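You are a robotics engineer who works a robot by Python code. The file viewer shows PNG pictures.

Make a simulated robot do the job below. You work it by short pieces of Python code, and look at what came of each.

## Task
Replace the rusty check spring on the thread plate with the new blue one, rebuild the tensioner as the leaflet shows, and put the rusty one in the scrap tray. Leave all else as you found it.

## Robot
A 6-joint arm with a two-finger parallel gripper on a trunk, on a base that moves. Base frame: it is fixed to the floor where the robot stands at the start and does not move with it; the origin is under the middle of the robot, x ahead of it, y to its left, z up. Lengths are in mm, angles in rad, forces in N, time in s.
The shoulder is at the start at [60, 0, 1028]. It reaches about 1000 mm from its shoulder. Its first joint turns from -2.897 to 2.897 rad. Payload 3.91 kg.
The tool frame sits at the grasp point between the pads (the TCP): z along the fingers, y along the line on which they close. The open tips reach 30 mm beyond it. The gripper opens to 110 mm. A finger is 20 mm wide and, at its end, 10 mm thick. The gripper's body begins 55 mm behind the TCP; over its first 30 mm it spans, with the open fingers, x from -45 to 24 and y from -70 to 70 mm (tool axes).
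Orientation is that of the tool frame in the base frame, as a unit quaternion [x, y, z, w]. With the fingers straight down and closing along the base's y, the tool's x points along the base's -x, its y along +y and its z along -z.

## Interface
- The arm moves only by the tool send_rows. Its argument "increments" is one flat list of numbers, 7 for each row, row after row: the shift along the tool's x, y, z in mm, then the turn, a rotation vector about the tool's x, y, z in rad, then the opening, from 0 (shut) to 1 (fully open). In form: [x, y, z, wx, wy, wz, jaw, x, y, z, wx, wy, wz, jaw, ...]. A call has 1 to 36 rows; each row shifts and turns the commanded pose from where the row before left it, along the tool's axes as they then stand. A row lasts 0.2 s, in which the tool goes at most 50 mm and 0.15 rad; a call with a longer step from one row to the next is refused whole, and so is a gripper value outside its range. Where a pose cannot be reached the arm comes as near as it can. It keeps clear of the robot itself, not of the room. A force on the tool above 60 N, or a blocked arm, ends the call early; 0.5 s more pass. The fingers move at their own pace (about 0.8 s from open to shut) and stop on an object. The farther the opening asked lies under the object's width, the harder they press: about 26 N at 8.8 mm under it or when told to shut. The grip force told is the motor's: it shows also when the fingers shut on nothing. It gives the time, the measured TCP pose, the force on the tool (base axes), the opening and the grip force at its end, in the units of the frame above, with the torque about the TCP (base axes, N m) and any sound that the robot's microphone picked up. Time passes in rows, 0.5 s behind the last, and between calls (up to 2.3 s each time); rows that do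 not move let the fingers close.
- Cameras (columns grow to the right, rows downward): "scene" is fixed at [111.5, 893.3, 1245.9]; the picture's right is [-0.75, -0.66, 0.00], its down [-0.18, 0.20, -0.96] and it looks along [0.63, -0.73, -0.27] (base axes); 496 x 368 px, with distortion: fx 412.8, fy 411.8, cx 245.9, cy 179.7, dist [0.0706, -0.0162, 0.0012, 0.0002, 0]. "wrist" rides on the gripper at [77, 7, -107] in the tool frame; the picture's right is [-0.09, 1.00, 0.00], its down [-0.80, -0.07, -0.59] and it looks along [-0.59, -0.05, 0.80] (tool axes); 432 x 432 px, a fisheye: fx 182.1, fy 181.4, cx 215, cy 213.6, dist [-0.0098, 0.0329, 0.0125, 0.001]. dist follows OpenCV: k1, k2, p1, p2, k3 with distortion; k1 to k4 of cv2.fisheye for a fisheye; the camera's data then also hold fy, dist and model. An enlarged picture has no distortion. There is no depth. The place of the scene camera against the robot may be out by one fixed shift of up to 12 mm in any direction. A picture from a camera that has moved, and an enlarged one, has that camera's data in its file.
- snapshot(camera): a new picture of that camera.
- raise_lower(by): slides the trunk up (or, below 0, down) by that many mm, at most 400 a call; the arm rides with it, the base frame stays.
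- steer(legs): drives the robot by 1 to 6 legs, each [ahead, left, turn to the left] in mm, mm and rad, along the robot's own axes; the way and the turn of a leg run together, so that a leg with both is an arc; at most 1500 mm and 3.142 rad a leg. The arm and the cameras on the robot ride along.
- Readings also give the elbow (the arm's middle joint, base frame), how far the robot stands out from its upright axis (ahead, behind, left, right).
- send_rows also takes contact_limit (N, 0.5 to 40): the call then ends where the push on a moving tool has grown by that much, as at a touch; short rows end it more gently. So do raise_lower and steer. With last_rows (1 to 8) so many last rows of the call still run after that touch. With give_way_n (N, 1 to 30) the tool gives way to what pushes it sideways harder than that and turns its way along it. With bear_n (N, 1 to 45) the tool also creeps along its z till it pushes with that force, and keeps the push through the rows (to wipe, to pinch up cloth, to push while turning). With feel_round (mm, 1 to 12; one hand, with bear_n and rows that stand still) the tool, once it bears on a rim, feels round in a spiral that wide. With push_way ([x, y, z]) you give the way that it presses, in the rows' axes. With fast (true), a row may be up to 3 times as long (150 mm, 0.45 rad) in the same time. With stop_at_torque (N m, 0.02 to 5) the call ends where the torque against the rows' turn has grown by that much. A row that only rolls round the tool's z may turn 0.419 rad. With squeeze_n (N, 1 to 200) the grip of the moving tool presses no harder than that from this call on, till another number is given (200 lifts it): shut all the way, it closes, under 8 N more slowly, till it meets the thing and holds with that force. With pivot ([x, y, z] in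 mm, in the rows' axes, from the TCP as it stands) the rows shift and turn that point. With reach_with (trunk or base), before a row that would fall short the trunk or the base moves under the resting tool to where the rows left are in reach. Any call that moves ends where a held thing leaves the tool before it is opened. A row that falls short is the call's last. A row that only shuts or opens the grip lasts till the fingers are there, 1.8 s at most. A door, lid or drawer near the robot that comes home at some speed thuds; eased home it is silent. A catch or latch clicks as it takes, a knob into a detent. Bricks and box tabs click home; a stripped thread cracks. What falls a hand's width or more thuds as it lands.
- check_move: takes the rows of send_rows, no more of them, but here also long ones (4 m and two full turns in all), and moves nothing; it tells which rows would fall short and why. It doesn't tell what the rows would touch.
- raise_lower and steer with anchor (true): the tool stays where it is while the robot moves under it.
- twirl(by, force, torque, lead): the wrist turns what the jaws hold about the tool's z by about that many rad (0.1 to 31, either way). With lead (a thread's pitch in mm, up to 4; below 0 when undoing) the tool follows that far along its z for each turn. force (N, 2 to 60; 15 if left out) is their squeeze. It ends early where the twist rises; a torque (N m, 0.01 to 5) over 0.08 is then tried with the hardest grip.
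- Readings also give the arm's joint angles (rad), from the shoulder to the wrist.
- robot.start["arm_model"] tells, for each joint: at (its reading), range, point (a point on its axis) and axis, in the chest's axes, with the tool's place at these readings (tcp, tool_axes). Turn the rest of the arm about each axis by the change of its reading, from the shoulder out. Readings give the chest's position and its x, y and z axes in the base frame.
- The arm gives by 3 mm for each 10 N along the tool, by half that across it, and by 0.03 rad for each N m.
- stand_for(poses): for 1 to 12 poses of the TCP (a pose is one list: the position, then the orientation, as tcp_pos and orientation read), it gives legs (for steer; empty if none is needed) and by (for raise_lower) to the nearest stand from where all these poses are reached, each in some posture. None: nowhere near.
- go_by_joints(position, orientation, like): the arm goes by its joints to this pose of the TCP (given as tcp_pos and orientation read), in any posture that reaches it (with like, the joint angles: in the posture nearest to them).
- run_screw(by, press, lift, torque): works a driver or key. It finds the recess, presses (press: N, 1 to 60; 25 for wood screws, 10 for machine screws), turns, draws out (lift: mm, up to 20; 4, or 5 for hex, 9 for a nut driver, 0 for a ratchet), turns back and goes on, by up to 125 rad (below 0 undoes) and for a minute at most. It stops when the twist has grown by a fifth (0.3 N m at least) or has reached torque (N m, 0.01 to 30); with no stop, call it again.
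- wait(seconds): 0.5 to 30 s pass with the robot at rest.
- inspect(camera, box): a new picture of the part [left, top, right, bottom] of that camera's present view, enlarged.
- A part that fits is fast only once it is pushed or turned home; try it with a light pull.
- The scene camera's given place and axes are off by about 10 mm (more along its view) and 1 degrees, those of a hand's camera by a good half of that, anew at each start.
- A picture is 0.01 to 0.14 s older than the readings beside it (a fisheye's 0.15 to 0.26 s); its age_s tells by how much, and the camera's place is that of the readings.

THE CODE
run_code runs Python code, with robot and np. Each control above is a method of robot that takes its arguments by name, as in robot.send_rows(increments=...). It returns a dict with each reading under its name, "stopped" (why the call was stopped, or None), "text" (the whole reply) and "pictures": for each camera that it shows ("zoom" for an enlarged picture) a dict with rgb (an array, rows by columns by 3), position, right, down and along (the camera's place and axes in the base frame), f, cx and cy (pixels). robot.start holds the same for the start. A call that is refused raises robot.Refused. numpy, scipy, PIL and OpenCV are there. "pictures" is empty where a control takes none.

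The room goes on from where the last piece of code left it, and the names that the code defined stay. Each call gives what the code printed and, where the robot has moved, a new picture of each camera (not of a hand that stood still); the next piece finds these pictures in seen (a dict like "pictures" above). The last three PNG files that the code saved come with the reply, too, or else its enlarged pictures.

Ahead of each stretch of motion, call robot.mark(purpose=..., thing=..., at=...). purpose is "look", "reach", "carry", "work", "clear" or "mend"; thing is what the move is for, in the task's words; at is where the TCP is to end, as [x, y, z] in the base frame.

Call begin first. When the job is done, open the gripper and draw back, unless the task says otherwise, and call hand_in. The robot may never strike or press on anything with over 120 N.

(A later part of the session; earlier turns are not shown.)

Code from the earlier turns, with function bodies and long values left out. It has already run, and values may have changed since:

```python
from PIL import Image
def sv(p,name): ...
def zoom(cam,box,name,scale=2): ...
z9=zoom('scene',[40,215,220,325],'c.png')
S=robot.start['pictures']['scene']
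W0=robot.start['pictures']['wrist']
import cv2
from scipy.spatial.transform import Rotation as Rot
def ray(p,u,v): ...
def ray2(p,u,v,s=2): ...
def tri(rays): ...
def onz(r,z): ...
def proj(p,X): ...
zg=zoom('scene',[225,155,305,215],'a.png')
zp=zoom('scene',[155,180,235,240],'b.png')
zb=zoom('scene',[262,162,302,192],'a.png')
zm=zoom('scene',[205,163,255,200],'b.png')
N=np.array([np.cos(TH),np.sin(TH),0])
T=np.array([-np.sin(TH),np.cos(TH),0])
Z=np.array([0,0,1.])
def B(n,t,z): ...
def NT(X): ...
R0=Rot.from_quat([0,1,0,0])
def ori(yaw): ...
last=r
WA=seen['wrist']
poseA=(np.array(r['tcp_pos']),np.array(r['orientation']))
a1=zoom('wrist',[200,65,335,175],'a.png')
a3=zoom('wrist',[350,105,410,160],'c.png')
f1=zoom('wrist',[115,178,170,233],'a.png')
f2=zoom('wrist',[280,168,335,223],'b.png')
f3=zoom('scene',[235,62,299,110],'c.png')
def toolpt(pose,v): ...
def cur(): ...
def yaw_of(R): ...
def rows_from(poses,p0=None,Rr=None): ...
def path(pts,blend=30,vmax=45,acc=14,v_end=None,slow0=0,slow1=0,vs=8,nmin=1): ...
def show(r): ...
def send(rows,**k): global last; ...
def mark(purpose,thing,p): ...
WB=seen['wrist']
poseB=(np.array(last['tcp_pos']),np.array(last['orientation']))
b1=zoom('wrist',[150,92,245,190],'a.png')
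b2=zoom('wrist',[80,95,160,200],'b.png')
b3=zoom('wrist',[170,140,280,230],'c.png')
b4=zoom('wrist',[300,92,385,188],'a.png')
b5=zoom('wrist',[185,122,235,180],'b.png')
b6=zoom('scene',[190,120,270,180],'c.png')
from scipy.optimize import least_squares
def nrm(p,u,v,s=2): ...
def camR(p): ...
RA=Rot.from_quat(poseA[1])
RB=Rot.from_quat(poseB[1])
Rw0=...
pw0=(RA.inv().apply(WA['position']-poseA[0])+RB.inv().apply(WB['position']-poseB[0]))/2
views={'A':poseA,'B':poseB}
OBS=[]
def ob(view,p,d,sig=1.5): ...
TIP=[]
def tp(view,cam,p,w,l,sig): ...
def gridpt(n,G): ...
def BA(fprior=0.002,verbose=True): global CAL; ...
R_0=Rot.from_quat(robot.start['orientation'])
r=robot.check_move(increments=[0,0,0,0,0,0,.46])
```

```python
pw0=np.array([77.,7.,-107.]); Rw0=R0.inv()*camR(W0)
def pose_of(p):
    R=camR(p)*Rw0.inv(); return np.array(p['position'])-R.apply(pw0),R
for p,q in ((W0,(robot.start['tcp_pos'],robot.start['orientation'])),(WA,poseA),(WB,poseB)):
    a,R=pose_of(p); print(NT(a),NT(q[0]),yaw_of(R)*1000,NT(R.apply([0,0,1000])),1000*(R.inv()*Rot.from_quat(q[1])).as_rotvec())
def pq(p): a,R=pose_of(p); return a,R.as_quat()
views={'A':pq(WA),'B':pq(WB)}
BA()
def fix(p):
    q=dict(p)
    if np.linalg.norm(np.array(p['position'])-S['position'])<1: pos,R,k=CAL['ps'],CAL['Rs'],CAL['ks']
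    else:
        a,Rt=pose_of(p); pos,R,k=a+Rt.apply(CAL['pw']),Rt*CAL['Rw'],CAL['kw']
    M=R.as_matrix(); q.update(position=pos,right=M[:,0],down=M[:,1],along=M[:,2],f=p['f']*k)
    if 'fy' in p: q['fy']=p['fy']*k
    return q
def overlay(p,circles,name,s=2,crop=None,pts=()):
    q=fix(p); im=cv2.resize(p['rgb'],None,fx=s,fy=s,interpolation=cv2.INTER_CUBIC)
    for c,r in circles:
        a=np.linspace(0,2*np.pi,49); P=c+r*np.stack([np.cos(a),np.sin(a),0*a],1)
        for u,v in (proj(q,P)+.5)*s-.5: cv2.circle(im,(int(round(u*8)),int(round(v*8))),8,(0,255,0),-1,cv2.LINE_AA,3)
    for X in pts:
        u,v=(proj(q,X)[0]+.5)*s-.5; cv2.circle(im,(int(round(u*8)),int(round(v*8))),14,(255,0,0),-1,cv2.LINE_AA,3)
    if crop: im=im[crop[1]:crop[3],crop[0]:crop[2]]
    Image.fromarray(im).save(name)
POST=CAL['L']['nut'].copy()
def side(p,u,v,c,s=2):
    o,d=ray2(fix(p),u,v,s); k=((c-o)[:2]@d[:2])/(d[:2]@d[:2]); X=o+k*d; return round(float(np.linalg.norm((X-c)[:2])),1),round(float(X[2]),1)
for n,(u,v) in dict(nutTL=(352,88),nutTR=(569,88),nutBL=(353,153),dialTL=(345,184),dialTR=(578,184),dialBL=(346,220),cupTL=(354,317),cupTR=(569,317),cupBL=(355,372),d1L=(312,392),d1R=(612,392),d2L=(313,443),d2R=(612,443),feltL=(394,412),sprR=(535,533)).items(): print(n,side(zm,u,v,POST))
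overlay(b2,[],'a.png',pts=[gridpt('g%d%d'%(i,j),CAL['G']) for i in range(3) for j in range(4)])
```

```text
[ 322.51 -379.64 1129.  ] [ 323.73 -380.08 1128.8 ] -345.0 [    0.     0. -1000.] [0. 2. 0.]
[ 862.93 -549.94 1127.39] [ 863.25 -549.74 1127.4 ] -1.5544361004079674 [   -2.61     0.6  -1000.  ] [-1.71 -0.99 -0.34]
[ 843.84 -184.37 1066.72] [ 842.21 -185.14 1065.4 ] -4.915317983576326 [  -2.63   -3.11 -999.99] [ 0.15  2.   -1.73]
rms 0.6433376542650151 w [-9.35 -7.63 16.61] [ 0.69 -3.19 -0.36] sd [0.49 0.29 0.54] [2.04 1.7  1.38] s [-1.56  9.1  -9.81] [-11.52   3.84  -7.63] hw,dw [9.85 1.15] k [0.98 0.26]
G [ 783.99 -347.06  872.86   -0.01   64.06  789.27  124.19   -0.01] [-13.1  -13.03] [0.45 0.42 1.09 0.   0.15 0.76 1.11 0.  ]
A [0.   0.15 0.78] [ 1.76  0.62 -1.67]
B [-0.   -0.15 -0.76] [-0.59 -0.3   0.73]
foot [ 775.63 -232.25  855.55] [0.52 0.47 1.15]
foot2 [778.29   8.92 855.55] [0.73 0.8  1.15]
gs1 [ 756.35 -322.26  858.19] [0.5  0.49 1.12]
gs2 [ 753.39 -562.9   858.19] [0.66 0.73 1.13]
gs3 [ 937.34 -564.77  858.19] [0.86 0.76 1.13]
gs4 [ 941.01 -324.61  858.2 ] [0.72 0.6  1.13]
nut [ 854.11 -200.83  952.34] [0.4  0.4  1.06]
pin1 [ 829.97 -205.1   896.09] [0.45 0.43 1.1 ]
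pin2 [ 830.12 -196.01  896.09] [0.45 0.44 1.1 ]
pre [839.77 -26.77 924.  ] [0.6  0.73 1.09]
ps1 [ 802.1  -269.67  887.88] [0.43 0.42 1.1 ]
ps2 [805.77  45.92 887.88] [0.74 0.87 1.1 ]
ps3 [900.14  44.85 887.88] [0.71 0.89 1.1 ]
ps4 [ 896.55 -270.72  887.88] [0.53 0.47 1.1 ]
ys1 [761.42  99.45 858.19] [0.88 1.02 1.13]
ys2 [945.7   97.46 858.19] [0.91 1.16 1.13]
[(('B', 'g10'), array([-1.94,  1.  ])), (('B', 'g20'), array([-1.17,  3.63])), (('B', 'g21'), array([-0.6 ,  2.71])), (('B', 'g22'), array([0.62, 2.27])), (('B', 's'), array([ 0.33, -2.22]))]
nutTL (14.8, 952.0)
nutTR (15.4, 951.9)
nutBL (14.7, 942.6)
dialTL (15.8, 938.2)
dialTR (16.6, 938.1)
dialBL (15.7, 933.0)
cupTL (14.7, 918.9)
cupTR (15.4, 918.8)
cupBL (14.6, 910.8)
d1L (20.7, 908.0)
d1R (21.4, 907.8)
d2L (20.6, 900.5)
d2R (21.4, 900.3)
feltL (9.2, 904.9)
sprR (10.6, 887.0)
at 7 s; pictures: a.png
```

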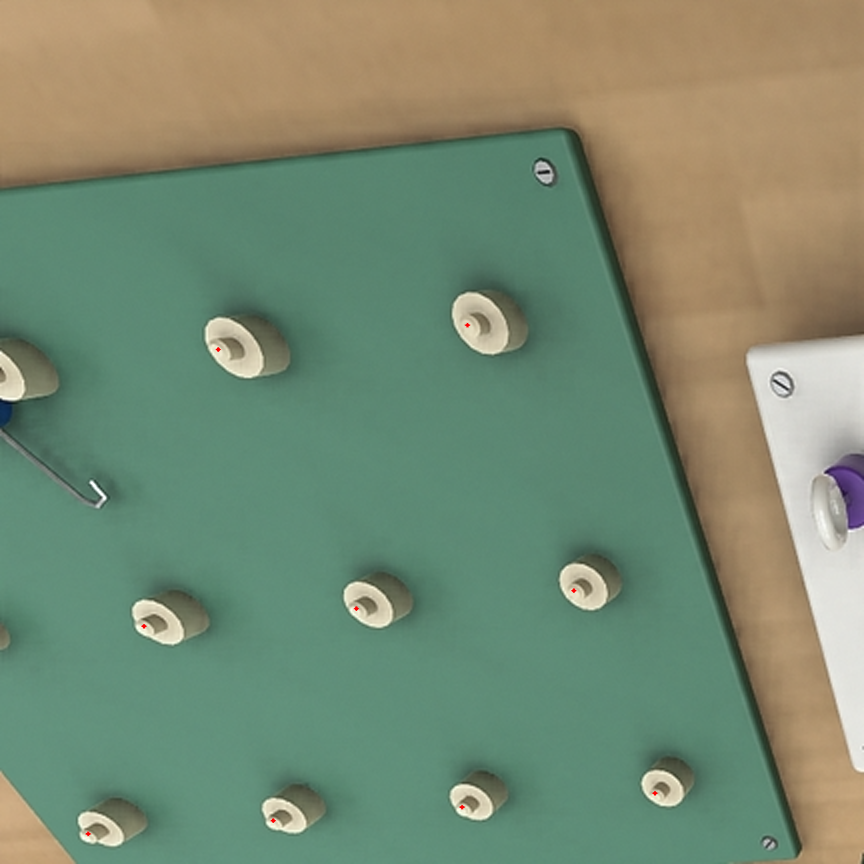

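```python
def avgpose(r,p):
    a,R=pose_of(p); return (a+np.array(r['tcp_pos']))/2,Rot.concatenate([R,Rot.from_quat(r['orientation'])]).mean()
def avq(pose,p):
    a,R=avgpose(dict(tcp_pos=pose[0],orientation=pose[1]),p); return a,R.as_quat()
views={'A':avq(poseA,WA),'B':avq(poseB,WB)}
import inspect as _i
BA(verbose=False); POST=CAL['L']['nut'].copy(); print(NT(POST))
cmd=[views['B'][0].copy(),Rot.from_quat(views['B'][1]),50.]
LOG=[]
def tipof(p,R): return p+R.apply([0,0,30])
def tcpof(p,R): return p-R.apply([0,0,30])
def run(poses,**k):
    """poses: (tip position, rotation, jaw mm)"""
    ps=[(tcpof(p,R),R,j) for p,R,j in poses]
    r=send(rows_from(ps,cmd[0],cmd[1]),**k)
    cmd[:]=[ps[-1][0],ps[-1][1],ps[-1][2]]
    return r
def state():
    p=robot.snapshot(camera='wrist')['pictures']['wrist']; a,R=pose_of(p); Rr=Rot.from_quat(last['orientation'])
    for n,(x,Q) in dict(cmd=cmd[:2],cam=(a,R),read=(np.array(last['tcp_pos']),Rr)).items(): print(n,'tip',NT(tipof(x,Q)),'yaw %.1f'%(1000*yaw_of(Q)),'tilt',NT(Q.apply([0,0,1000]))[:2])
    LOG.append((list(cmd),(a,R),(np.array(last['tcp_pos']),Rr),last['joint angles'])); return p
def plan(pts,R1=None,jaw=None,ju=(0,1),ru=(0,1),start=None,**k):
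    s=start or (tipof(cmd[0],cmd[1]),cmd[1],cmd[2])
    P,u=path([s[0]]+list(pts),**k); R1=s[1] if R1 is None else R1; jaw=s[2] if jaw is None else jaw
    w=(s[1].inv()*R1).as_rotvec()
    f=lambda x,ab: float(np.clip((x-ab[0])/(ab[1]-ab[0]),0,1))
    return [(p,s[1]*Rot.from_rotvec(w*f(x,ru)),s[2]+(jaw-s[2])*f(x,ju)) for p,x in zip(P,u)]
def at(c,z): return np.array([c[0],c[1],z],float)
mark('reach','black nut of the tensioner',at(POST,972.5))
run(plan([at(POST,985),at(POST,942.5)],R1=ori(0),jaw=44,ju=(0,.6),ru=(0,.6),vmax=25,acc=8))
WC=state()
c1=zoom('wrist',[170,140,280,230],'a.png')
c2=zoom('scene',[203,152,257,192],'b.png')
c3=zoom('wrist',[110,60,330,230],'c.png')
```

```text
[ 853.36 -201.15  952.14]
t 8.4 NT [ 853.33 -202.1   970.7 ] tip [ 853.4  -202.05  940.7 ] yaw 0.003 tilt [2.31 1.63] F [ 0.63 -0.01 -0.1 ] M [ 0.01 -0.01 -0.01] w 44.0 g 0.0 stop None
    ["joints allow a turn about the tool's z of: [2.443, -3.316]"]
cmd tip [ 853.36 -201.15  942.5 ] yaw -0.0 tilt [0. 0.]
cam tip [ 853.13 -202.15  941.79] yaw 3.8 tilt [ 1.06 -0.8 ]
read tip [ 853.4  -202.05  940.7 ] yaw 2.7 tilt [2.31 1.63]
at 8 s; pictures: scene, wrist, a.png, b.png, c.png
```

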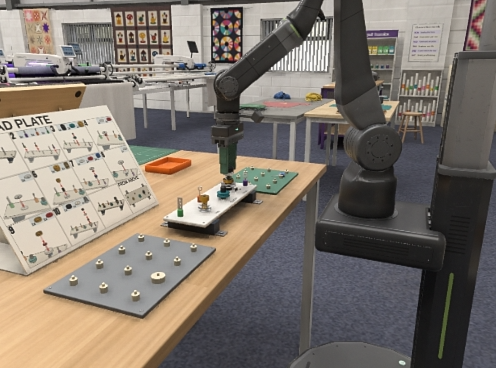

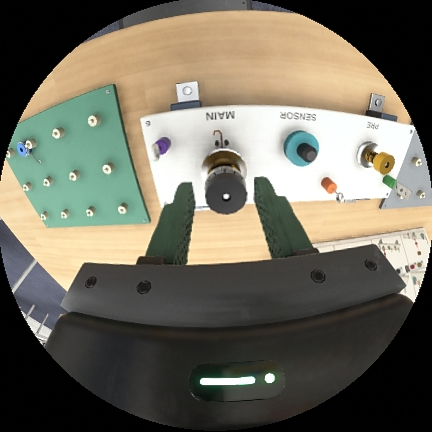

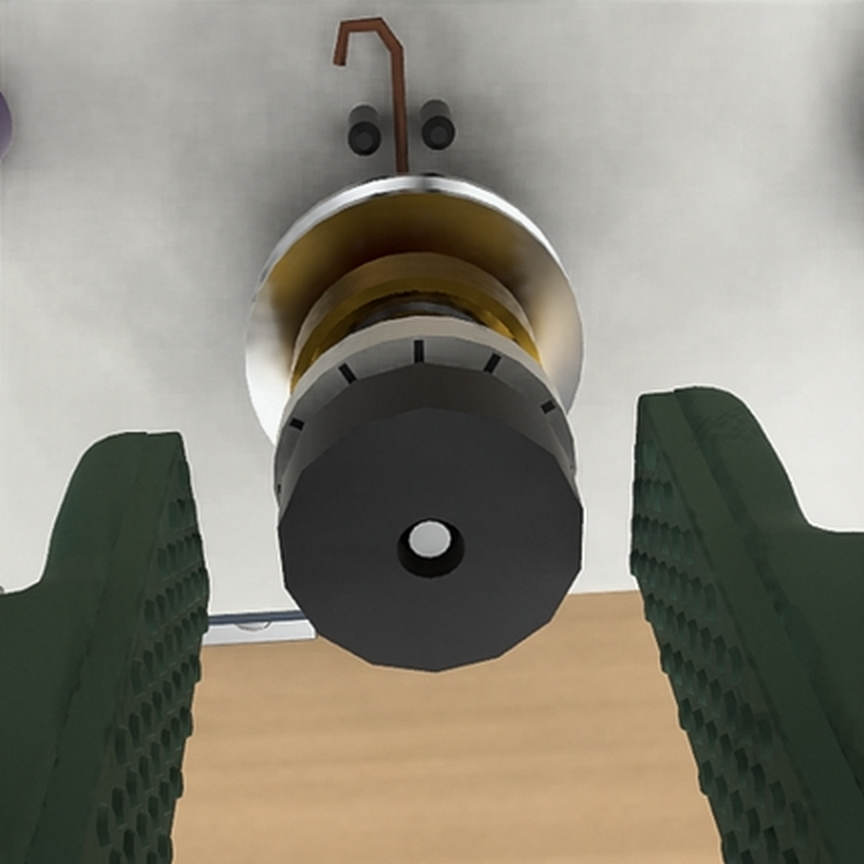

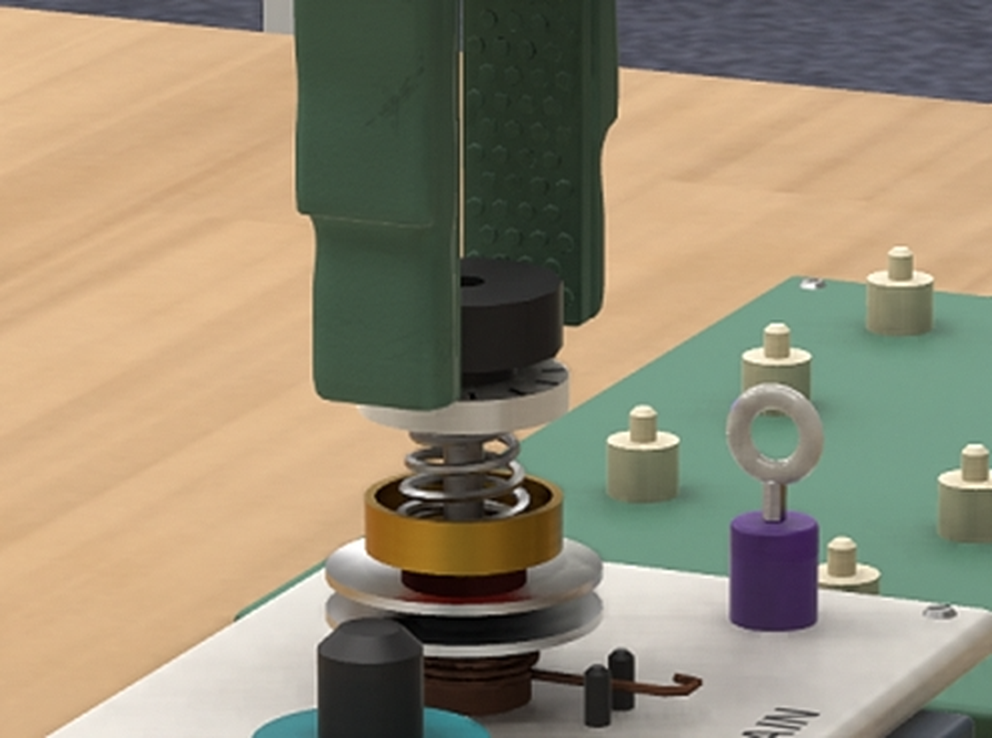

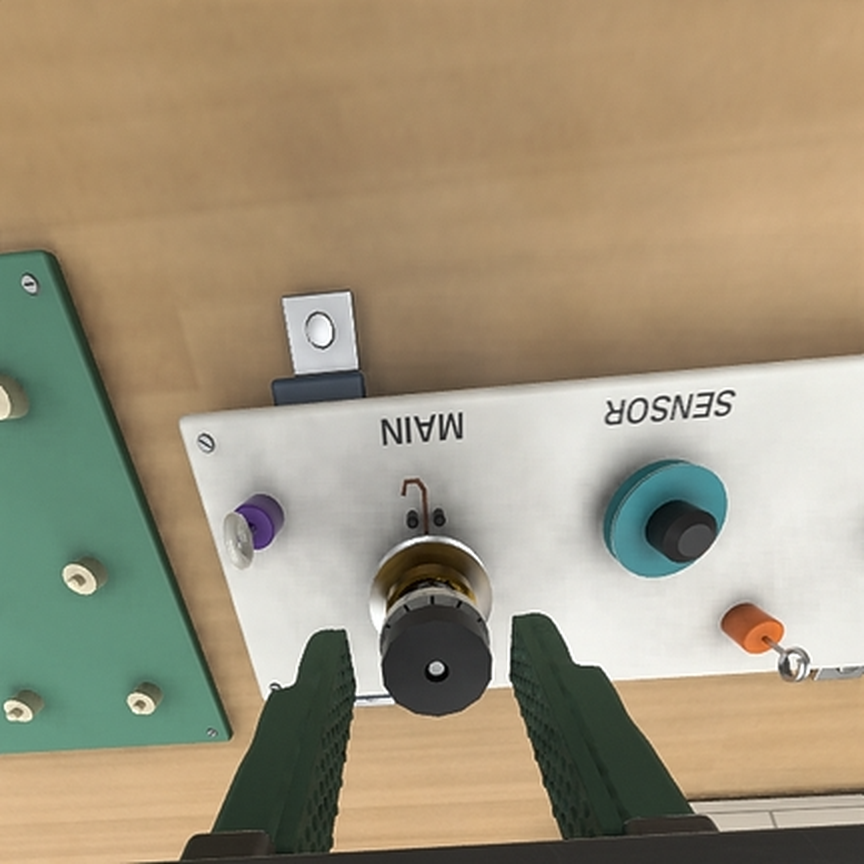

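```python
from scipy.ndimage import map_coordinates, gaussian_filter
from scipy.optimize import minimize
def rect(q,c,half,ppm=10):
    g=np.arange(-half*ppm,half*ppm+1)/ppm; tt,nn=np.meshgrid(g,g)
    P=c+nn.reshape(-1,1)*N+tt.reshape(-1,1)*T; uv=proj(q,P).astype(np.float32)
    return cv2.remap(q['rgb'],uv[:,0].reshape(tt.shape),uv[:,1].reshape(tt.shape),cv2.INTER_CUBIC,borderMode=cv2.BORDER_REPLICATE)
def fitcircle(q,c,r,rng=3,arc=(0,360),ppm=10,free_r=0.0,sig=1.5):
    half=int(np.ceil(r+rng+2)); im=rect(q,c,half,ppm); f=np.sqrt(im.astype(float))*16
    gy=gaussian_filter(f,(sig,sig,0),order=(1,0,0)); gx=gaussian_filter(f,(sig,sig,0),order=(0,1,0))
    arcs=arc if isinstance(arc,list) else [arc]
    a=np.radians(np.concatenate([np.arange(x,y,4.) for x,y in arcs])); ca,sa=np.cos(a),np.sin(a)  # 0 = +n (far side), 90 = +t
    def score(dn,dt,rr):
        dn=np.atleast_1d(dn)[:,None];dt=np.atleast_1d(dt)[:,None]
        y=(half+dn+rr*ca)*ppm; x=(half+dt+rr*sa)*ppm; R2=0;T2=0
        for k in range(3):
            Y=map_coordinates(gy[...,k],[y,x],order=1); X=map_coordinates(gx[...,k],[y,x],order=1)
            R2=R2+(Y*ca+X*sa)**2; T2=T2+(Y*sa-X*ca)**2
        return (R2**.25*(R2/(R2+T2+1e-6))**3).mean(1)
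    g=np.arange(-rng,rng+.01,.15); dn,dt=[z.ravel() for z in np.meshgrid(g,g)]
    best=max([(s.max(),dn[s.argmax()],dt[s.argmax()],rr) for rr in (np.arange(r-free_r,r+free_r+.01,.15) if free_r else [r]) for s in [score(dn,dt,rr)]])
    x0=np.array(best[1:]); o=minimize(lambda x:-score(x[0],x[1],x[2])[0]+(0 if abs(x[2]-x0[2])<.2 else 9),x0,method='Nelder-Mead',options=dict(initial_simplex=np.vstack([x0,x0+.08*np.eye(3)]),xatol=.005))
    dn,dt,rr=o.x; im=im.copy()
    for x,y in zip(sa[::3],ca[::3]): cv2.circle(im,(int(round((half+dt+rr*x)*ppm)),int(round((half+dn+rr*y)*ppm))),1,(255,0,0),-1)
    return c+dn*N+dt*T,rr,-o.fun,im
def shot(W,X,half=18):
    u,v=proj(fix(W),X)[0]
    box=[int(max(0,u-half)),int(max(0,v-half)),int(min(432,u+half)),int(min(432,v+half))]
    return robot.inspect(camera='wrist',box=box)['pictures']['zoom']
def sheet(ims,name,size=240,cols=4):
    ims=[cv2.resize(i,(size,size),interpolation=cv2.INTER_CUBIC) for i in ims]; cols=min(cols,len(ims))
    while len(ims)%cols: ims.append(ims[0]*0)
    Image.fromarray(np.vstack([np.hstack(ims[i:i+cols]) for i in range(0,len(ims),cols)])).save(name)
G=CAL['G']
for n,(u,v),g in [('top',(161,535),'g00'),('sh',(108,579),'g00'),('sh',(213,579),'g00'),('bot',(107,652),'g00'),('pin',(141,545),'g00'),('pin',(181,545),'g00')]: print(n,side(zb,u,v,gridpt(g,G)))
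ims=[];detC={}
for n,r,dz in [('ps1',2.6,0),('gs1',2.6,0),('gs4',2.6,0),('g00',7,-6),('g10',7,-6),('g20',7,-6),('g01',7,-6),('g11',7,-6),('g21',7,-6),('foot',4.5,0),('pre',3.2,0),('nut',3.2,0)]:
    X=(CAL['L'][n] if n in CAL['L'] else gridpt(n,G))+dz*Z
    p=shot(WC,X); c,rr,s,im=fitcircle(fix(p),X,r,free_r=.45); ims.append(im); detC[n]=(p,c); print(n,NT(c-X),round(rr,2),round(s,2),p['f'])
sheet(ims,'a.png')
```

```text
top (0.2, 872.4)
sh (6.3, 866.5)
sh (6.9, 866.9)
bot (6.2, 856.9)
pin (2.3, 871.1)
pin (2.7, 871.2)
ps1 [-0.7  0.5  0. ] 2.8 3.65 1419.9
gs1 [-0.82  0.21  0.  ] 2.06 4.77 959.2
gs4 [ 0.  -0.1  0. ] 2.1 2.89 1611.6
g00 [-0.65  0.14  0.  ] 6.52 5.22 1018.4
g10 [-0.08  0.02  0.  ] 6.54 5.16 1343.0
g20 [ 0.59 -0.08  0.  ] 6.56 4.48 1611.6
g01 [-0.64 -0.29  0.  ] 6.53 4.64 788.1
g11 [-0.15 -0.5   0.  ] 6.52 4.46 1055.0
g21 [ 0.66 -0.63  0.  ] 6.55 4.35 1318.3
foot [-0.8   0.51  0.  ] 4.91 5.07 1263.9
pre [-0.05  1.05  0.  ] 3.35 5.12 795.8
nut [-0.33  0.27  0.  ] 3.38 4.64 1611.6
at 8 s; pictures: a.png
```

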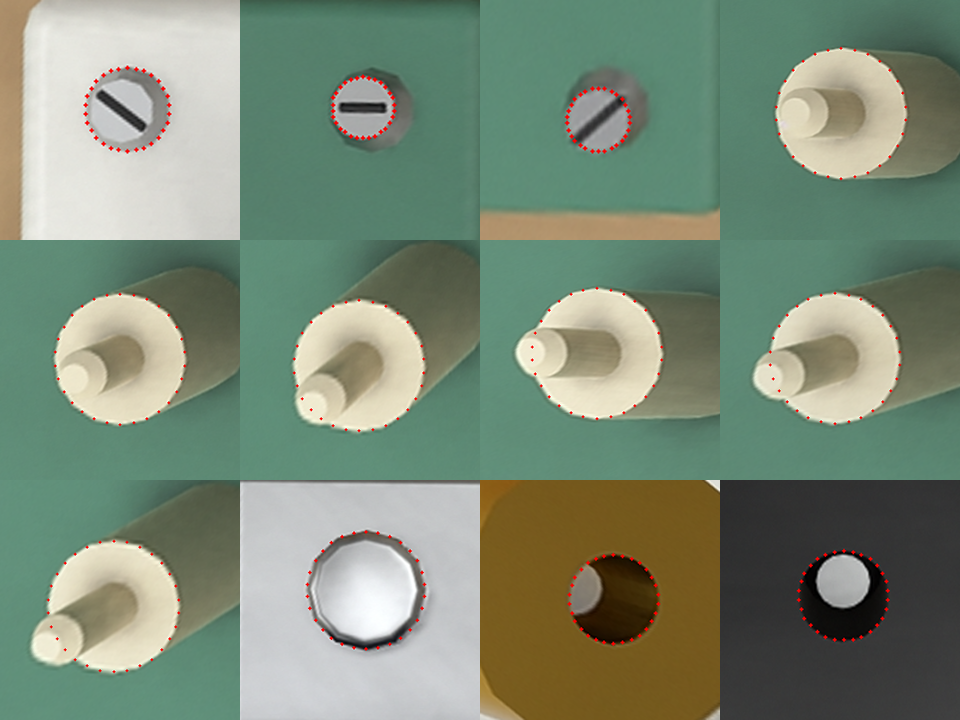

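```python
def gridpt(n,G):
    dz=0
    if n.endswith('_s'): n=n[:-2]; dz=-6
    if n[0]=='g' and n[1].isdigit():
        i,j=int(n[1]),int(n[2]); a,b=i*G[7],-j*G[4]
        return B(G[0]+a*np.cos(G[3])-b*np.sin(G[3]),G[1]+a*np.sin(G[3])+b*np.cos(G[3]),G[2]+dz)
    m={'y0':(0,0),'y1':(1,0),'y2':(2,0),'y01':(0,1),'ywide':(0,2),'y03':(0,3),'y11':(1,1),'y12':(1,2),'y13':(1,3),'y21':(2,1),'y22':(2,2),'y23':(2,3)}
    if n in m:
        a,b=m[n][0]*G[7],m[n][1]*G[4]
        return B(G[5]+a*np.cos(G[3])-b*np.sin(G[3]),G[6]+a*np.sin(G[3])+b*np.cos(G[3]),G[2]+dz)
a,R=avgpose(last,WC); views['C']=(a,R.as_quat())
def obfit(view,n,p,c,sig=0.8):
    u,v=proj(fix(p),c)[0]; xy,f=nrm(p,u,v,1); OBS.append((view,n,xy,f/sig))
for n,(p,c) in detC.items():
    if n in('ps1','foot'): continue
    obfit('C',n+'_s' if n[1].isdigit() else n,p,c)
ob('C',c3,dict(ps1=(206,443),foot=(320,331)),1.0)
ob('C',c1,dict(pin1=(364,140),pin2=(438,134)),2)
tp('C','w',c1,44,[(1,-1,181,431),(-1,-1,211,592),(1,1,638,394),(-1,1,631,561)],3)
tp('C','s',c2,44,[(1,-1,583,326),(1,1,461,402)],3)
BA()
a,R=CAL['V']['C']; print('nut in tool',R.inv().apply(CAL['L']['nut']-a),'tip',NT(tipof(a,R)))
```

```text
rms 0.6757397192253604 w [-9.83 -7.78 16.77] [ 2.77 -2.22 -1.41] sd [0.39 0.22 0.44] [1.6  1.35 1.22] s [-5.44  7.37 -8.91] [-11.95   1.16  -8.78] hw,dw [9.83 1.05] k [-0.32  0.7 ]
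G [ 783.2  -346.73  872.96   -0.01   64.23  787.29  123.94   64.13] [  -10.25 64128.24] [0.37 0.3  0.46 0.   0.11 0.67 0.85 0.13]
A [-0.09  0.15  0.86] [ 0.79  0.4  -0.75]
B [-0.11 -0.08 -0.28] [ 0.57 -0.99  0.85]
C [ 0.26 -0.05 -0.08] [-1.11  0.7   0.16]
foot [ 774.51 -232.29  855.65] [0.41 0.35 0.54]
foot2 [776.63   8.75 855.65] [0.63 0.61 0.54]
gs1 [ 755.39 -322.17  858.21] [0.38 0.34 0.51]
gs2 [ 753.16 -563.    858.21] [0.62 0.69 0.51]
gs3 [ 937.16 -564.32  858.21] [0.8  0.73 0.51]
gs4 [ 939.78 -324.16  858.22] [0.52 0.31 0.51]
nut [ 852.96 -200.98  952.32] [0.34 0.26 0.45]
pin1 [ 828.82 -205.21  896.11] [0.37 0.29 0.48]
pin2 [ 828.93 -196.16  896.1 ] [0.37 0.3  0.48]
pre [838.65 -27.17 923.96] [0.5  0.57 0.44]
ps1 [ 801.07 -269.63  887.94] [0.37 0.32 0.48]
ps2 [804.09  45.77 887.94] [0.64 0.66 0.48]
ps3 [898.45  45.03 887.94] [0.63 0.66 0.48]
ps4 [ 895.44 -270.52  887.95] [0.46 0.39 0.49]
ys1 [759.52  99.36 858.22] [0.76 0.79 0.51]
ys2 [943.87  97.74 858.21] [0.81 0.89 0.51]
[(('B', 'g11'), array([0.34, 2.17])), (('B', 'g20'), array([-0.32,  4.45])), (('B', 'g21'), array([-0.28,  3.69])), (('B', 'g22'), array([0.39, 3.4 ])), (('C', 's'), array([ 0.14, -2.32]))]
nut in tool [ 0.49  1.28 18.85] tip [ 853.46 -202.27  941.16]
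at 8 s; pictures: none, as the robot has not moved
```

```python
POST=CAL['L']['nut'].copy(); G=CAL['G']
cmd[0],cmd[1]=CAL['V']['C']
RD=ori(0)
def hold(jaw=None,n=1,s=None):
    s=s or (tipof(cmd[0],cmd[1]),cmd[1],cmd[2]); return [(s[0],s[1],s[2] if jaw is None else jaw)]*n
mark('reach','black nut of the tensioner',at(POST,972))
run([(at(POST,942),RD,36),(at(POST,942),RD,18)])
mark('work','black nut of the tensioner',at(POST,992))
run([(at(POST,z),RD,18) for z in (943,945,947.5,950.5,954,958,962)],contact_limit=22)
W=state()
c1=zoom('wrist',[170,140,280,230],'a.png')
c2=zoom('scene',[203,152,257,192],'b.png')
```

```text
t 9.2 NT [ 851.19 -201.55  972.1 ] tip [ 851.31 -201.57  942.1 ] yaw 0.003 tilt [ 3.94 -0.68] F [ 0.06 -0.13 -0.4 ] M [-0.01  0.05 -0.02] w 28.9 g 26.1 stop None
    ["joints allow a turn about the tool's z of: [2.443, -3.316]"]
t 11.1 NT [ 851.46 -201.11  994.3 ] tip [ 851.59 -201.07  964.3 ] yaw 0.003 tilt [4.28 1.29] F [-0.87  0.84 -0.3 ] M [ 0.01 -0.    0.02] w 18.1 g 0.1 stop stopped in row 7: the held thing left the tool; the commanded pose is now the measured one
    ["joints allow a turn about the tool's z of: [2.443, -3.316]", 'stopped in row 7: the held thing left the tool; the commanded pose is now the measured one']
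cmd tip [ 852.96 -200.98  962.  ] yaw -0.0 tilt [0. 0.]
cam tip [ 851.75 -201.19  962.69] yaw 4.3 tilt [ 2.33 -1.24]
read tip [ 851.59 -201.07  964.3 ] yaw 2.7 tilt [4.28 1.29]
at 11 s; pictures: scene, wrist, a.png, b.png
```

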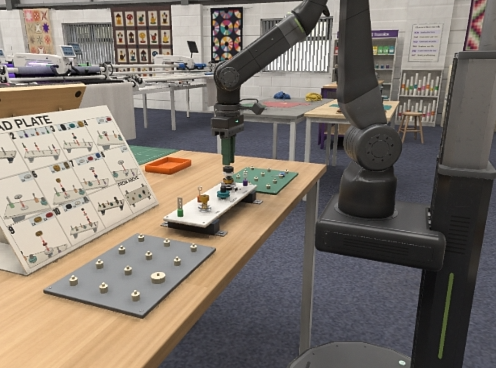

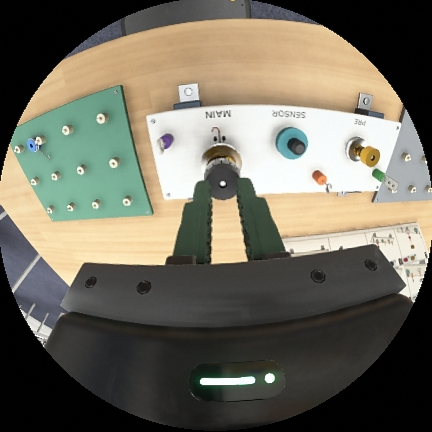

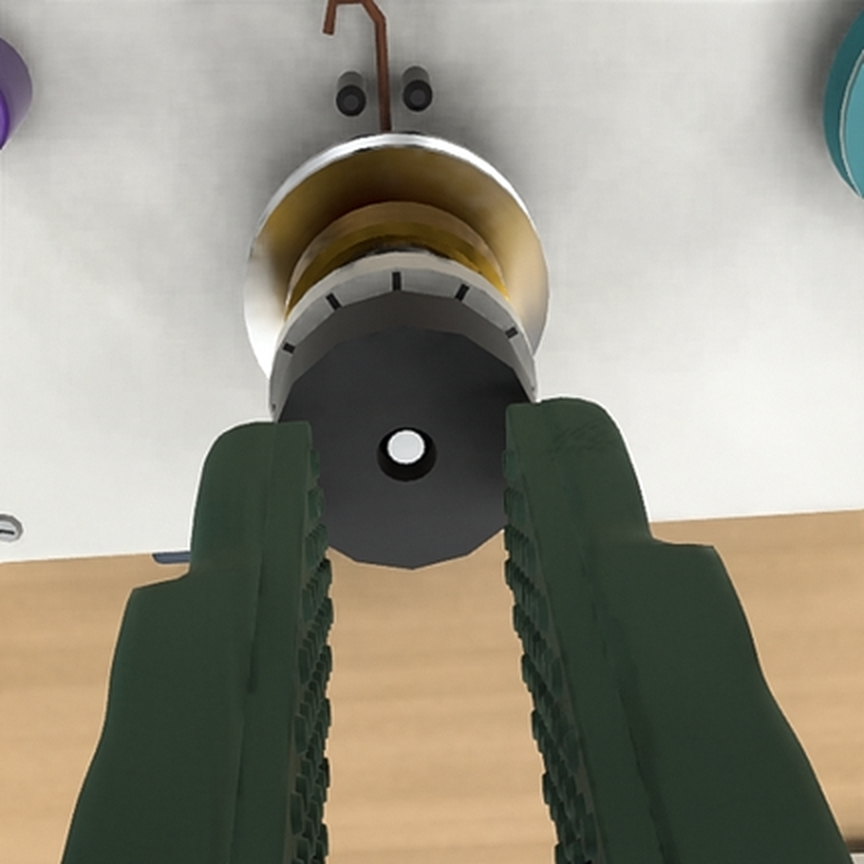

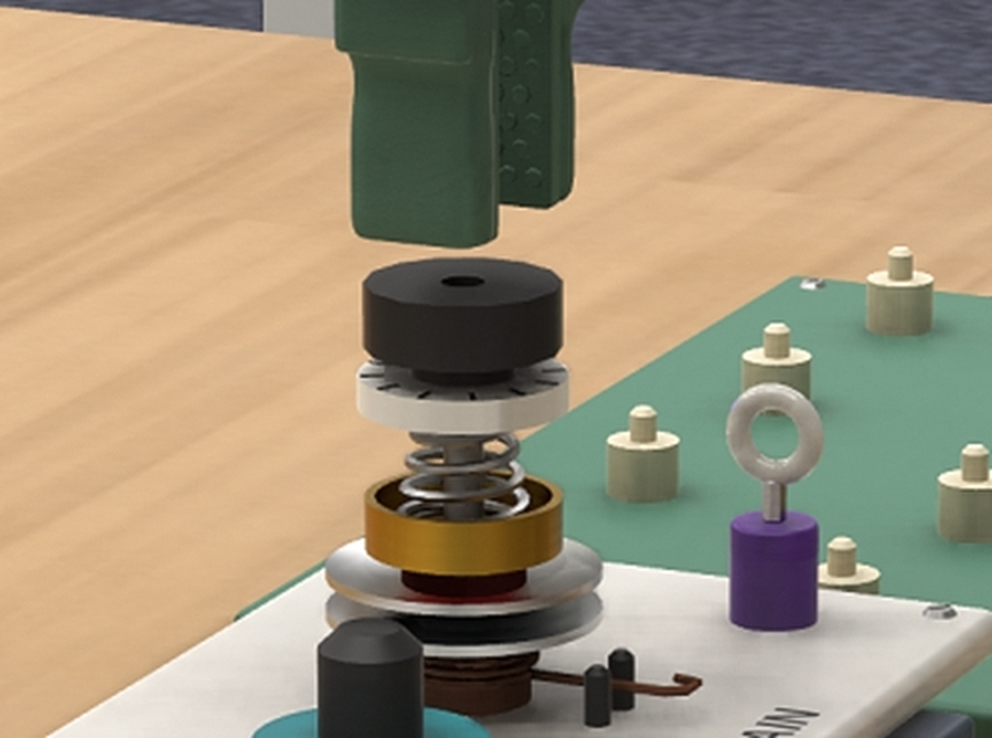

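```python
LM={}
for i in range(3):
    for j in range(4): LM['g%d%d'%(i,j)]=(gridpt('g%d%d_s'%(i,j),G),6.52)
LM['pre']=(CAL['L']['pre'],3.35); LM['nut']=(CAL['L']['nut'],3.38)
for n in ('ps1','ps2','ps4'): LM[n]=(CAL['L'][n]-1.1*Z,2.8)
for n in ('gs1','gs2','gs3','gs4'): LM[n]=(CAL['L'][n],2.08)
def fixp(p,pose):
    q=dict(p); a,Rt=pose; M=(Rt*CAL['Rw']).as_matrix()
    q.update(position=a+Rt.apply(CAL['pw']),right=M[:,0],down=M[:,1],along=M[:,2]); return q
def shotp(W,pose,X,half=18):
    u,v=proj(fixp(W,pose),X)[0]
    box=[int(max(0,u-half)),int(max(0,v-half)),int(min(432,u+half)),int(min(432,v+half))]
    return robot.inspect(camera='wrist',box=box)['pictures']['zoom']
def locate(names,png=None,verbose=True):
    global W,POSE
    W=robot.snapshot(camera='wrist')['pictures']['wrist']; p0=avgpose(last,W); obs=[];ims=[]
    for n in names:
        X,r=LM[n][:2]; p=shotp(W,p0,X); q=fixp(p,p0); uv=proj(q,X)[0]
        if not (15<uv[0]<417 and 15<uv[1]<417): continue
        c,rr,s,im=fitcircle(q,X,r,arc=LM[n][2] if len(LM[n])>2 else (0,360)); ims.append(im)
        if s>2.6: obs.append((n,X,p0[1].inv().apply(c-p0[0]),s))
    def mk(x):
        R=Rot.from_rotvec(x[3:])*p0[1]; return tcpof(tipof(*p0)+x[:3],R),R
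    def res(x):
        a,R=mk(x); o=a+R.apply(CAL['pw']); r=[]
        for n,X,ct,s in obs: r+=list(NT(onz((o,a+R.apply(ct)-o),X[2])-X)[:2]/.12)
        return np.r_[r,x[:3]/.7,x[3:]/.0015]
    s=least_squares(res,np.zeros(6),x_scale=[1,1,1,.003,.003,.003],loss='soft_l1'); POSE=mk(s.x)
    if verbose:
        print('res',' '.join('%s(%.1f,%.1f)'%(o[0],*(e*.12)) for o,e in zip(obs,s.fun[:-6].reshape(-1,2))))
        for n,(x,Q) in dict(cmd=cmd[:2],read=p0,vis=POSE).items(): print('  ',n,'tip',NT(tipof(x,Q)),'yaw %.1f'%(1000*yaw_of(Q)),'tilt',NT(Q.apply([0,0,1000]))[:2])
    LOG.append((list(cmd),POSE,p0,last['joint angles']))
    if png: sheet(ims,png)
    return POSE
locate(['g00','g10','g20','g11','pre','nut','ps1','ps4','gs1'],'a.png');
```

```text
res g00(-0.1,0.0) g10(0.0,0.0) g20(0.1,0.0) g11(0.0,0.1) pre(0.0,-0.0) nut(-0.0,0.0) ps1(-0.1,-0.1) ps4(0.0,-0.2) gs1(-0.1,-0.0)
   cmd tip [ 852.96 -200.98  962.  ] yaw -0.0 tilt [0. 0.]
   read tip [ 851.67 -201.13  963.49] yaw 3.5 tilt [3.3  0.02]
   vis tip [ 852.85 -200.54  962.41] yaw 3.8 tilt [ 3.14 -0.3 ]
at 11 s; pictures: a.png
```

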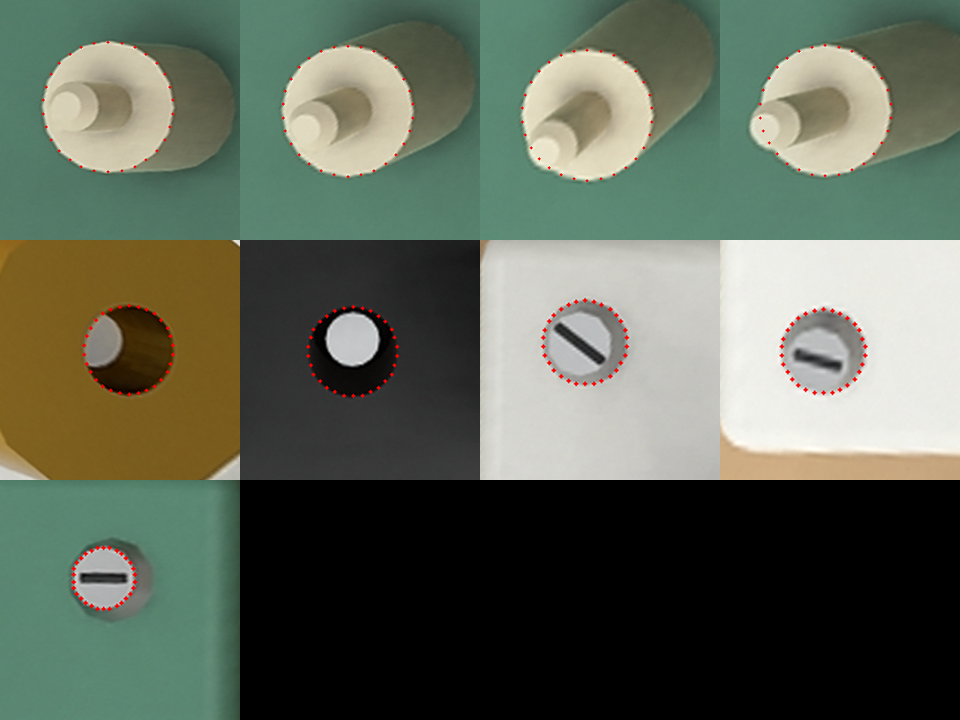

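```python
def sync(full=False):
    if full: cmd[0],cmd[1]=POSE
    else: cmd[0]=tcpof(tipof(*POSE),cmd[1])
sync(True)
mark('mend','black nut of the tensioner',at(POST,972))
run([(at(POST,962),RD,41)]*2+[(at(POST,z),RD,41) for z in (958,951,945,942)]+[(at(POST,942),RD,18)])
mark('work','black nut of the tensioner',at(POST,973))
ys=np.cumsum([.15,.3,.39,.39,.39,.39,.39,.39,.25,.1016])
run([(at(POST,942+y/np.pi*1.0),ori(y),18) for y in ys],stop_at_torque=0.5)
print(last['text'])
c1=zoom('wrist',[170,140,280,230],'a.png')
c2=zoom('scene',[203,152,257,192],'b.png')
```

```text
t 13.3 NT [ 852.59 -201.52  972.4 ] tip [ 852.58 -201.58  942.4 ] yaw 0.007 tilt [-0.34 -1.97] F [ 1.9  -1.21 -0.1 ] M [0.01 0.01 0.03] w 29.0 g 25.9 stop None
    ["joints allow a turn about the tool's z of: [2.443, -3.316]"]
t 16.2 NT [ 852.9  -201.52  972.9 ] tip [ 852.84 -201.51  942.9 ] yaw 3.138 tilt [-1.97  0.35] F [ 0.87 -0.53 -2.7 ] M [ 0.01 -0.04  0.03] w 29.0 g 25.4 stop None
    ["joints allow a turn about the tool's z of: [5.585, -0.175]"]
time_s: 16.2
tcp_pos: [870.8, 98.8, 972.9]
orientation: [0.985, 0.17, -0.001, 0.0]
contact_force: [1.0, -0.2, -2.7]
torque: [0.02, -0.04, 0.03]
grip_width: 29.0
grasp_force: 25.4
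joint angles: [-0.438, 0.4, 0.0, 1.852, 0.002, 0.89, -2.704]
elbow: [649.2, -29.1, 1438.9]
joints allow a turn about the tool's z of: [5.585, -0.175]
trunk travel left (down, up): [-443.0, 97.0]
robot x, y, heading: [504.1, -134.0, 0.346]
stands out: [526.0, 280.0, 280.0, 280.0]
chest position: [507.4, -134.7, 1028.5]
chest axes: [[0.9415, 0.3371, -0.0009], [-0.3371, 0.9415, -0.0005], [0.0007, 0.0007, 1.0]]
at 16 s; pictures: scene, wrist, a.png, b.png
```

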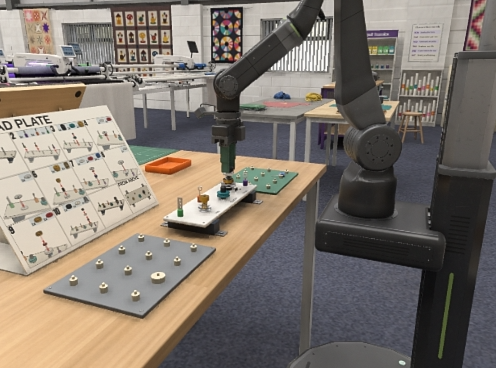

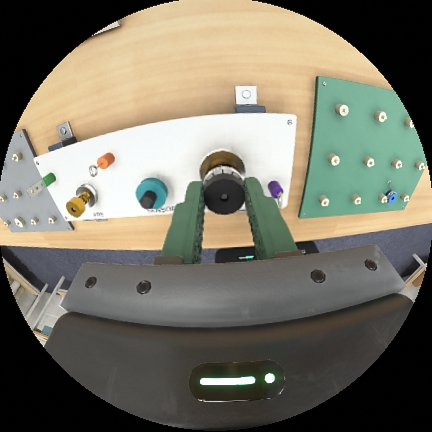

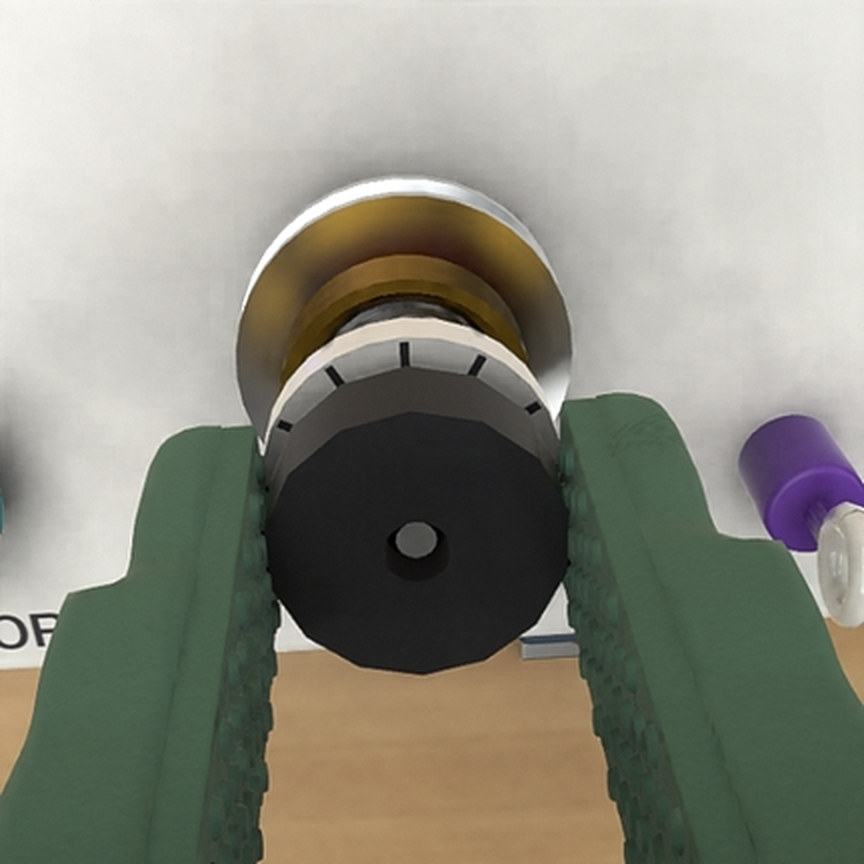

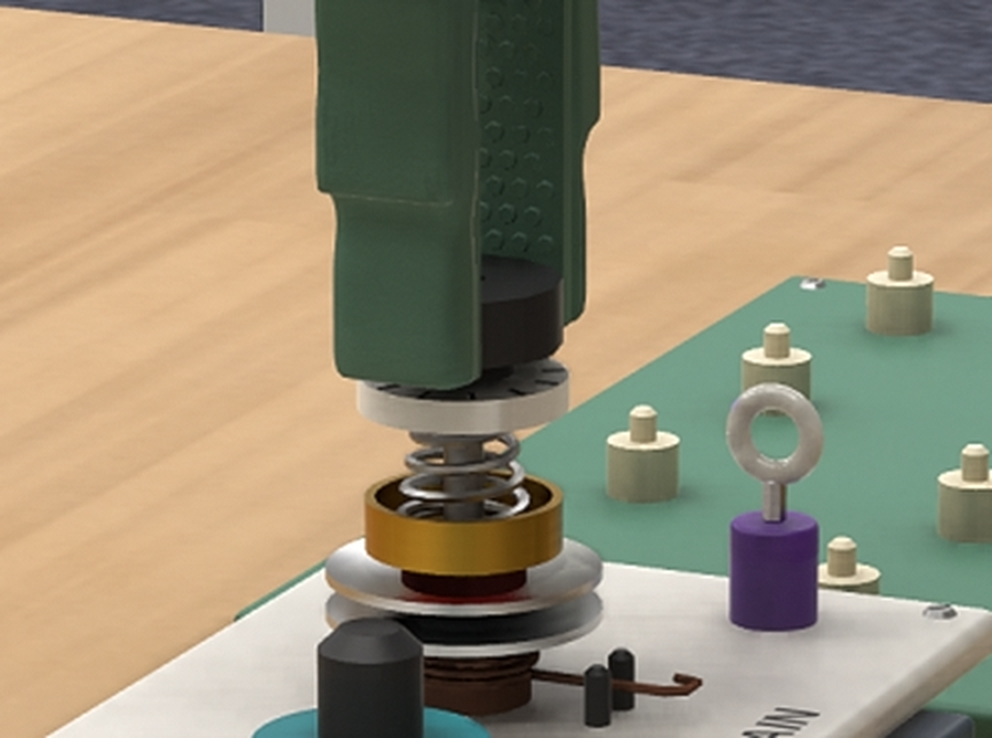

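```python
zm2=robot.inspect(camera='scene',box=[205,163,255,200])['pictures']['zoom']
a=zm['rgb'][20:130,225:300];b=zm2['rgb'][20:130,225:300]
Image.fromarray(cv2.resize(np.hstack([a,b]),None,fx=7,fy=7,interpolation=cv2.INTER_CUBIC)).save('a.png')
def edge_y(im,x,y0,y1):
    v=im[y0:y1,x,0].astype(float); g=np.abs(np.diff(v)); k=g.argmax(); s=slice(max(k-2,0),k+3); return y0+.5+(np.arange(len(g))[s]*g[s]).sum()/g[s].sum()
for x in (262,268,274,280): print(x,edge_y(zm['rgb'],x,70,96),edge_y(zm2['rgb'],x,70,96))
locate(['g00','g10','g20','g11','g21','pre','ps4','gs4'],'b.png')
p=shotp(W,POSE,POST); q=fixp(p,POSE)
for z,r_ in ((952.8,3.38),(950,2.0)):
    c,rr,s,im=fitcircle(q,at(POST,z),r_); print(NT(c),rr,s)
p=detC['nut'][0]; c,rr,s,im=fitcircle(fixp(p,CAL['V']['C']),at(POST,950),2.0); print(NT(c),rr,s)
```

```text
262 88.1875 85.63333333333333
268 86.2719298245614 84.76086956521739
274 84.63513513513513 83.33673469387755
280 81.5813953488372 79.57650273224044
res g00(-0.1,0.0) g10(-0.1,-0.1) g20(0.1,0.0) g11(-0.0,0.0) g21(0.1,0.1) pre(0.1,-0.0) ps4(-0.2,-0.2) gs4(0.1,0.1)
   cmd tip [ 852.96 -200.98  943.  ] yaw -3141.6 tilt [0. 0.]
   read tip [ 853.01 -200.79  942.69] yaw 3138.0 tilt [-1.28  1.87]
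   vis tip [ 852.78 -201.01  941.93] yaw 3138.4 tilt [0.86 3.26]
[ 852.85 -200.98  952.8 ] 3.3070169387972594 2.697644372266154
[ 852.54 -200.97  950.  ] 2.023715101227852 6.035982103543978
[ 853.29 -200.99  950.  ] 2.04619601998756 8.486110573450738
at 16 s; pictures: a.png, b.png
```

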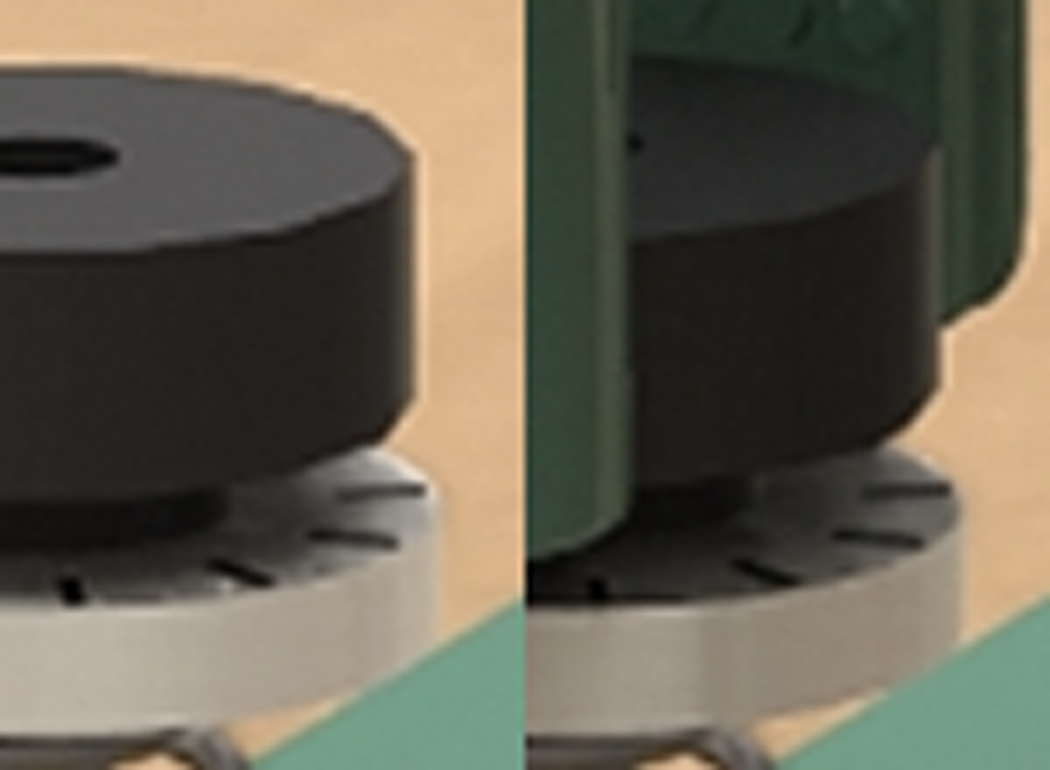

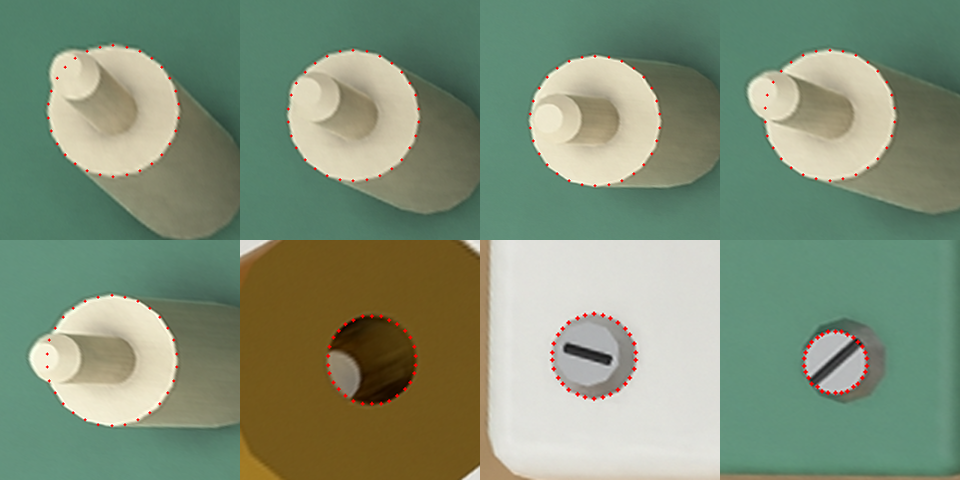

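```python
mark('work','black nut of the tensioner',at(POST,978))
last=robot.twirl(by=-31,lead=-1,force=20); show(last)
locate(['g00','g10','g20','g11','g21','pre','ps1','ps4','gs1','gs4'])
c1=zoom('wrist',[170,140,280,230],'a.png')
c2=zoom('scene',[203,152,257,192],'b.png')
```

```text
t 74.8 NT [ 851.88 -200.52  982.4 ] tip [ 851.93 -200.1   952.4 ] yaw 2.965 tilt [ 1.68 14.05] F [-0.09  0.35  0.  ] M [-0.02  0.01  0.06] w 29.2 g 17.5 stop it has come off its thread and is still held
    ['fingers rolled: -24.958', 'strokes: 9', 'stopped: it has come off its thread and is still held']
res g00(-0.2,-0.0) g10(-0.0,0.0) g20(0.1,0.0) g11(-0.1,-0.0) g21(0.2,0.1) pre(0.0,-0.0) ps4(-0.2,-0.2) gs4(0.1,0.1)
   cmd tip [ 852.96 -200.98  943.  ] yaw -3141.6 tilt [0. 0.]
   read tip [ 852.29 -199.73  951.68] yaw 2965.0 tilt [ 1.11 14.19]
   vis tip [ 851.98 -200.51  951.32] yaw 2964.6 tilt [ 2.73 15.38]
at 75 s; pictures: scene, wrist, a.png, b.png
```

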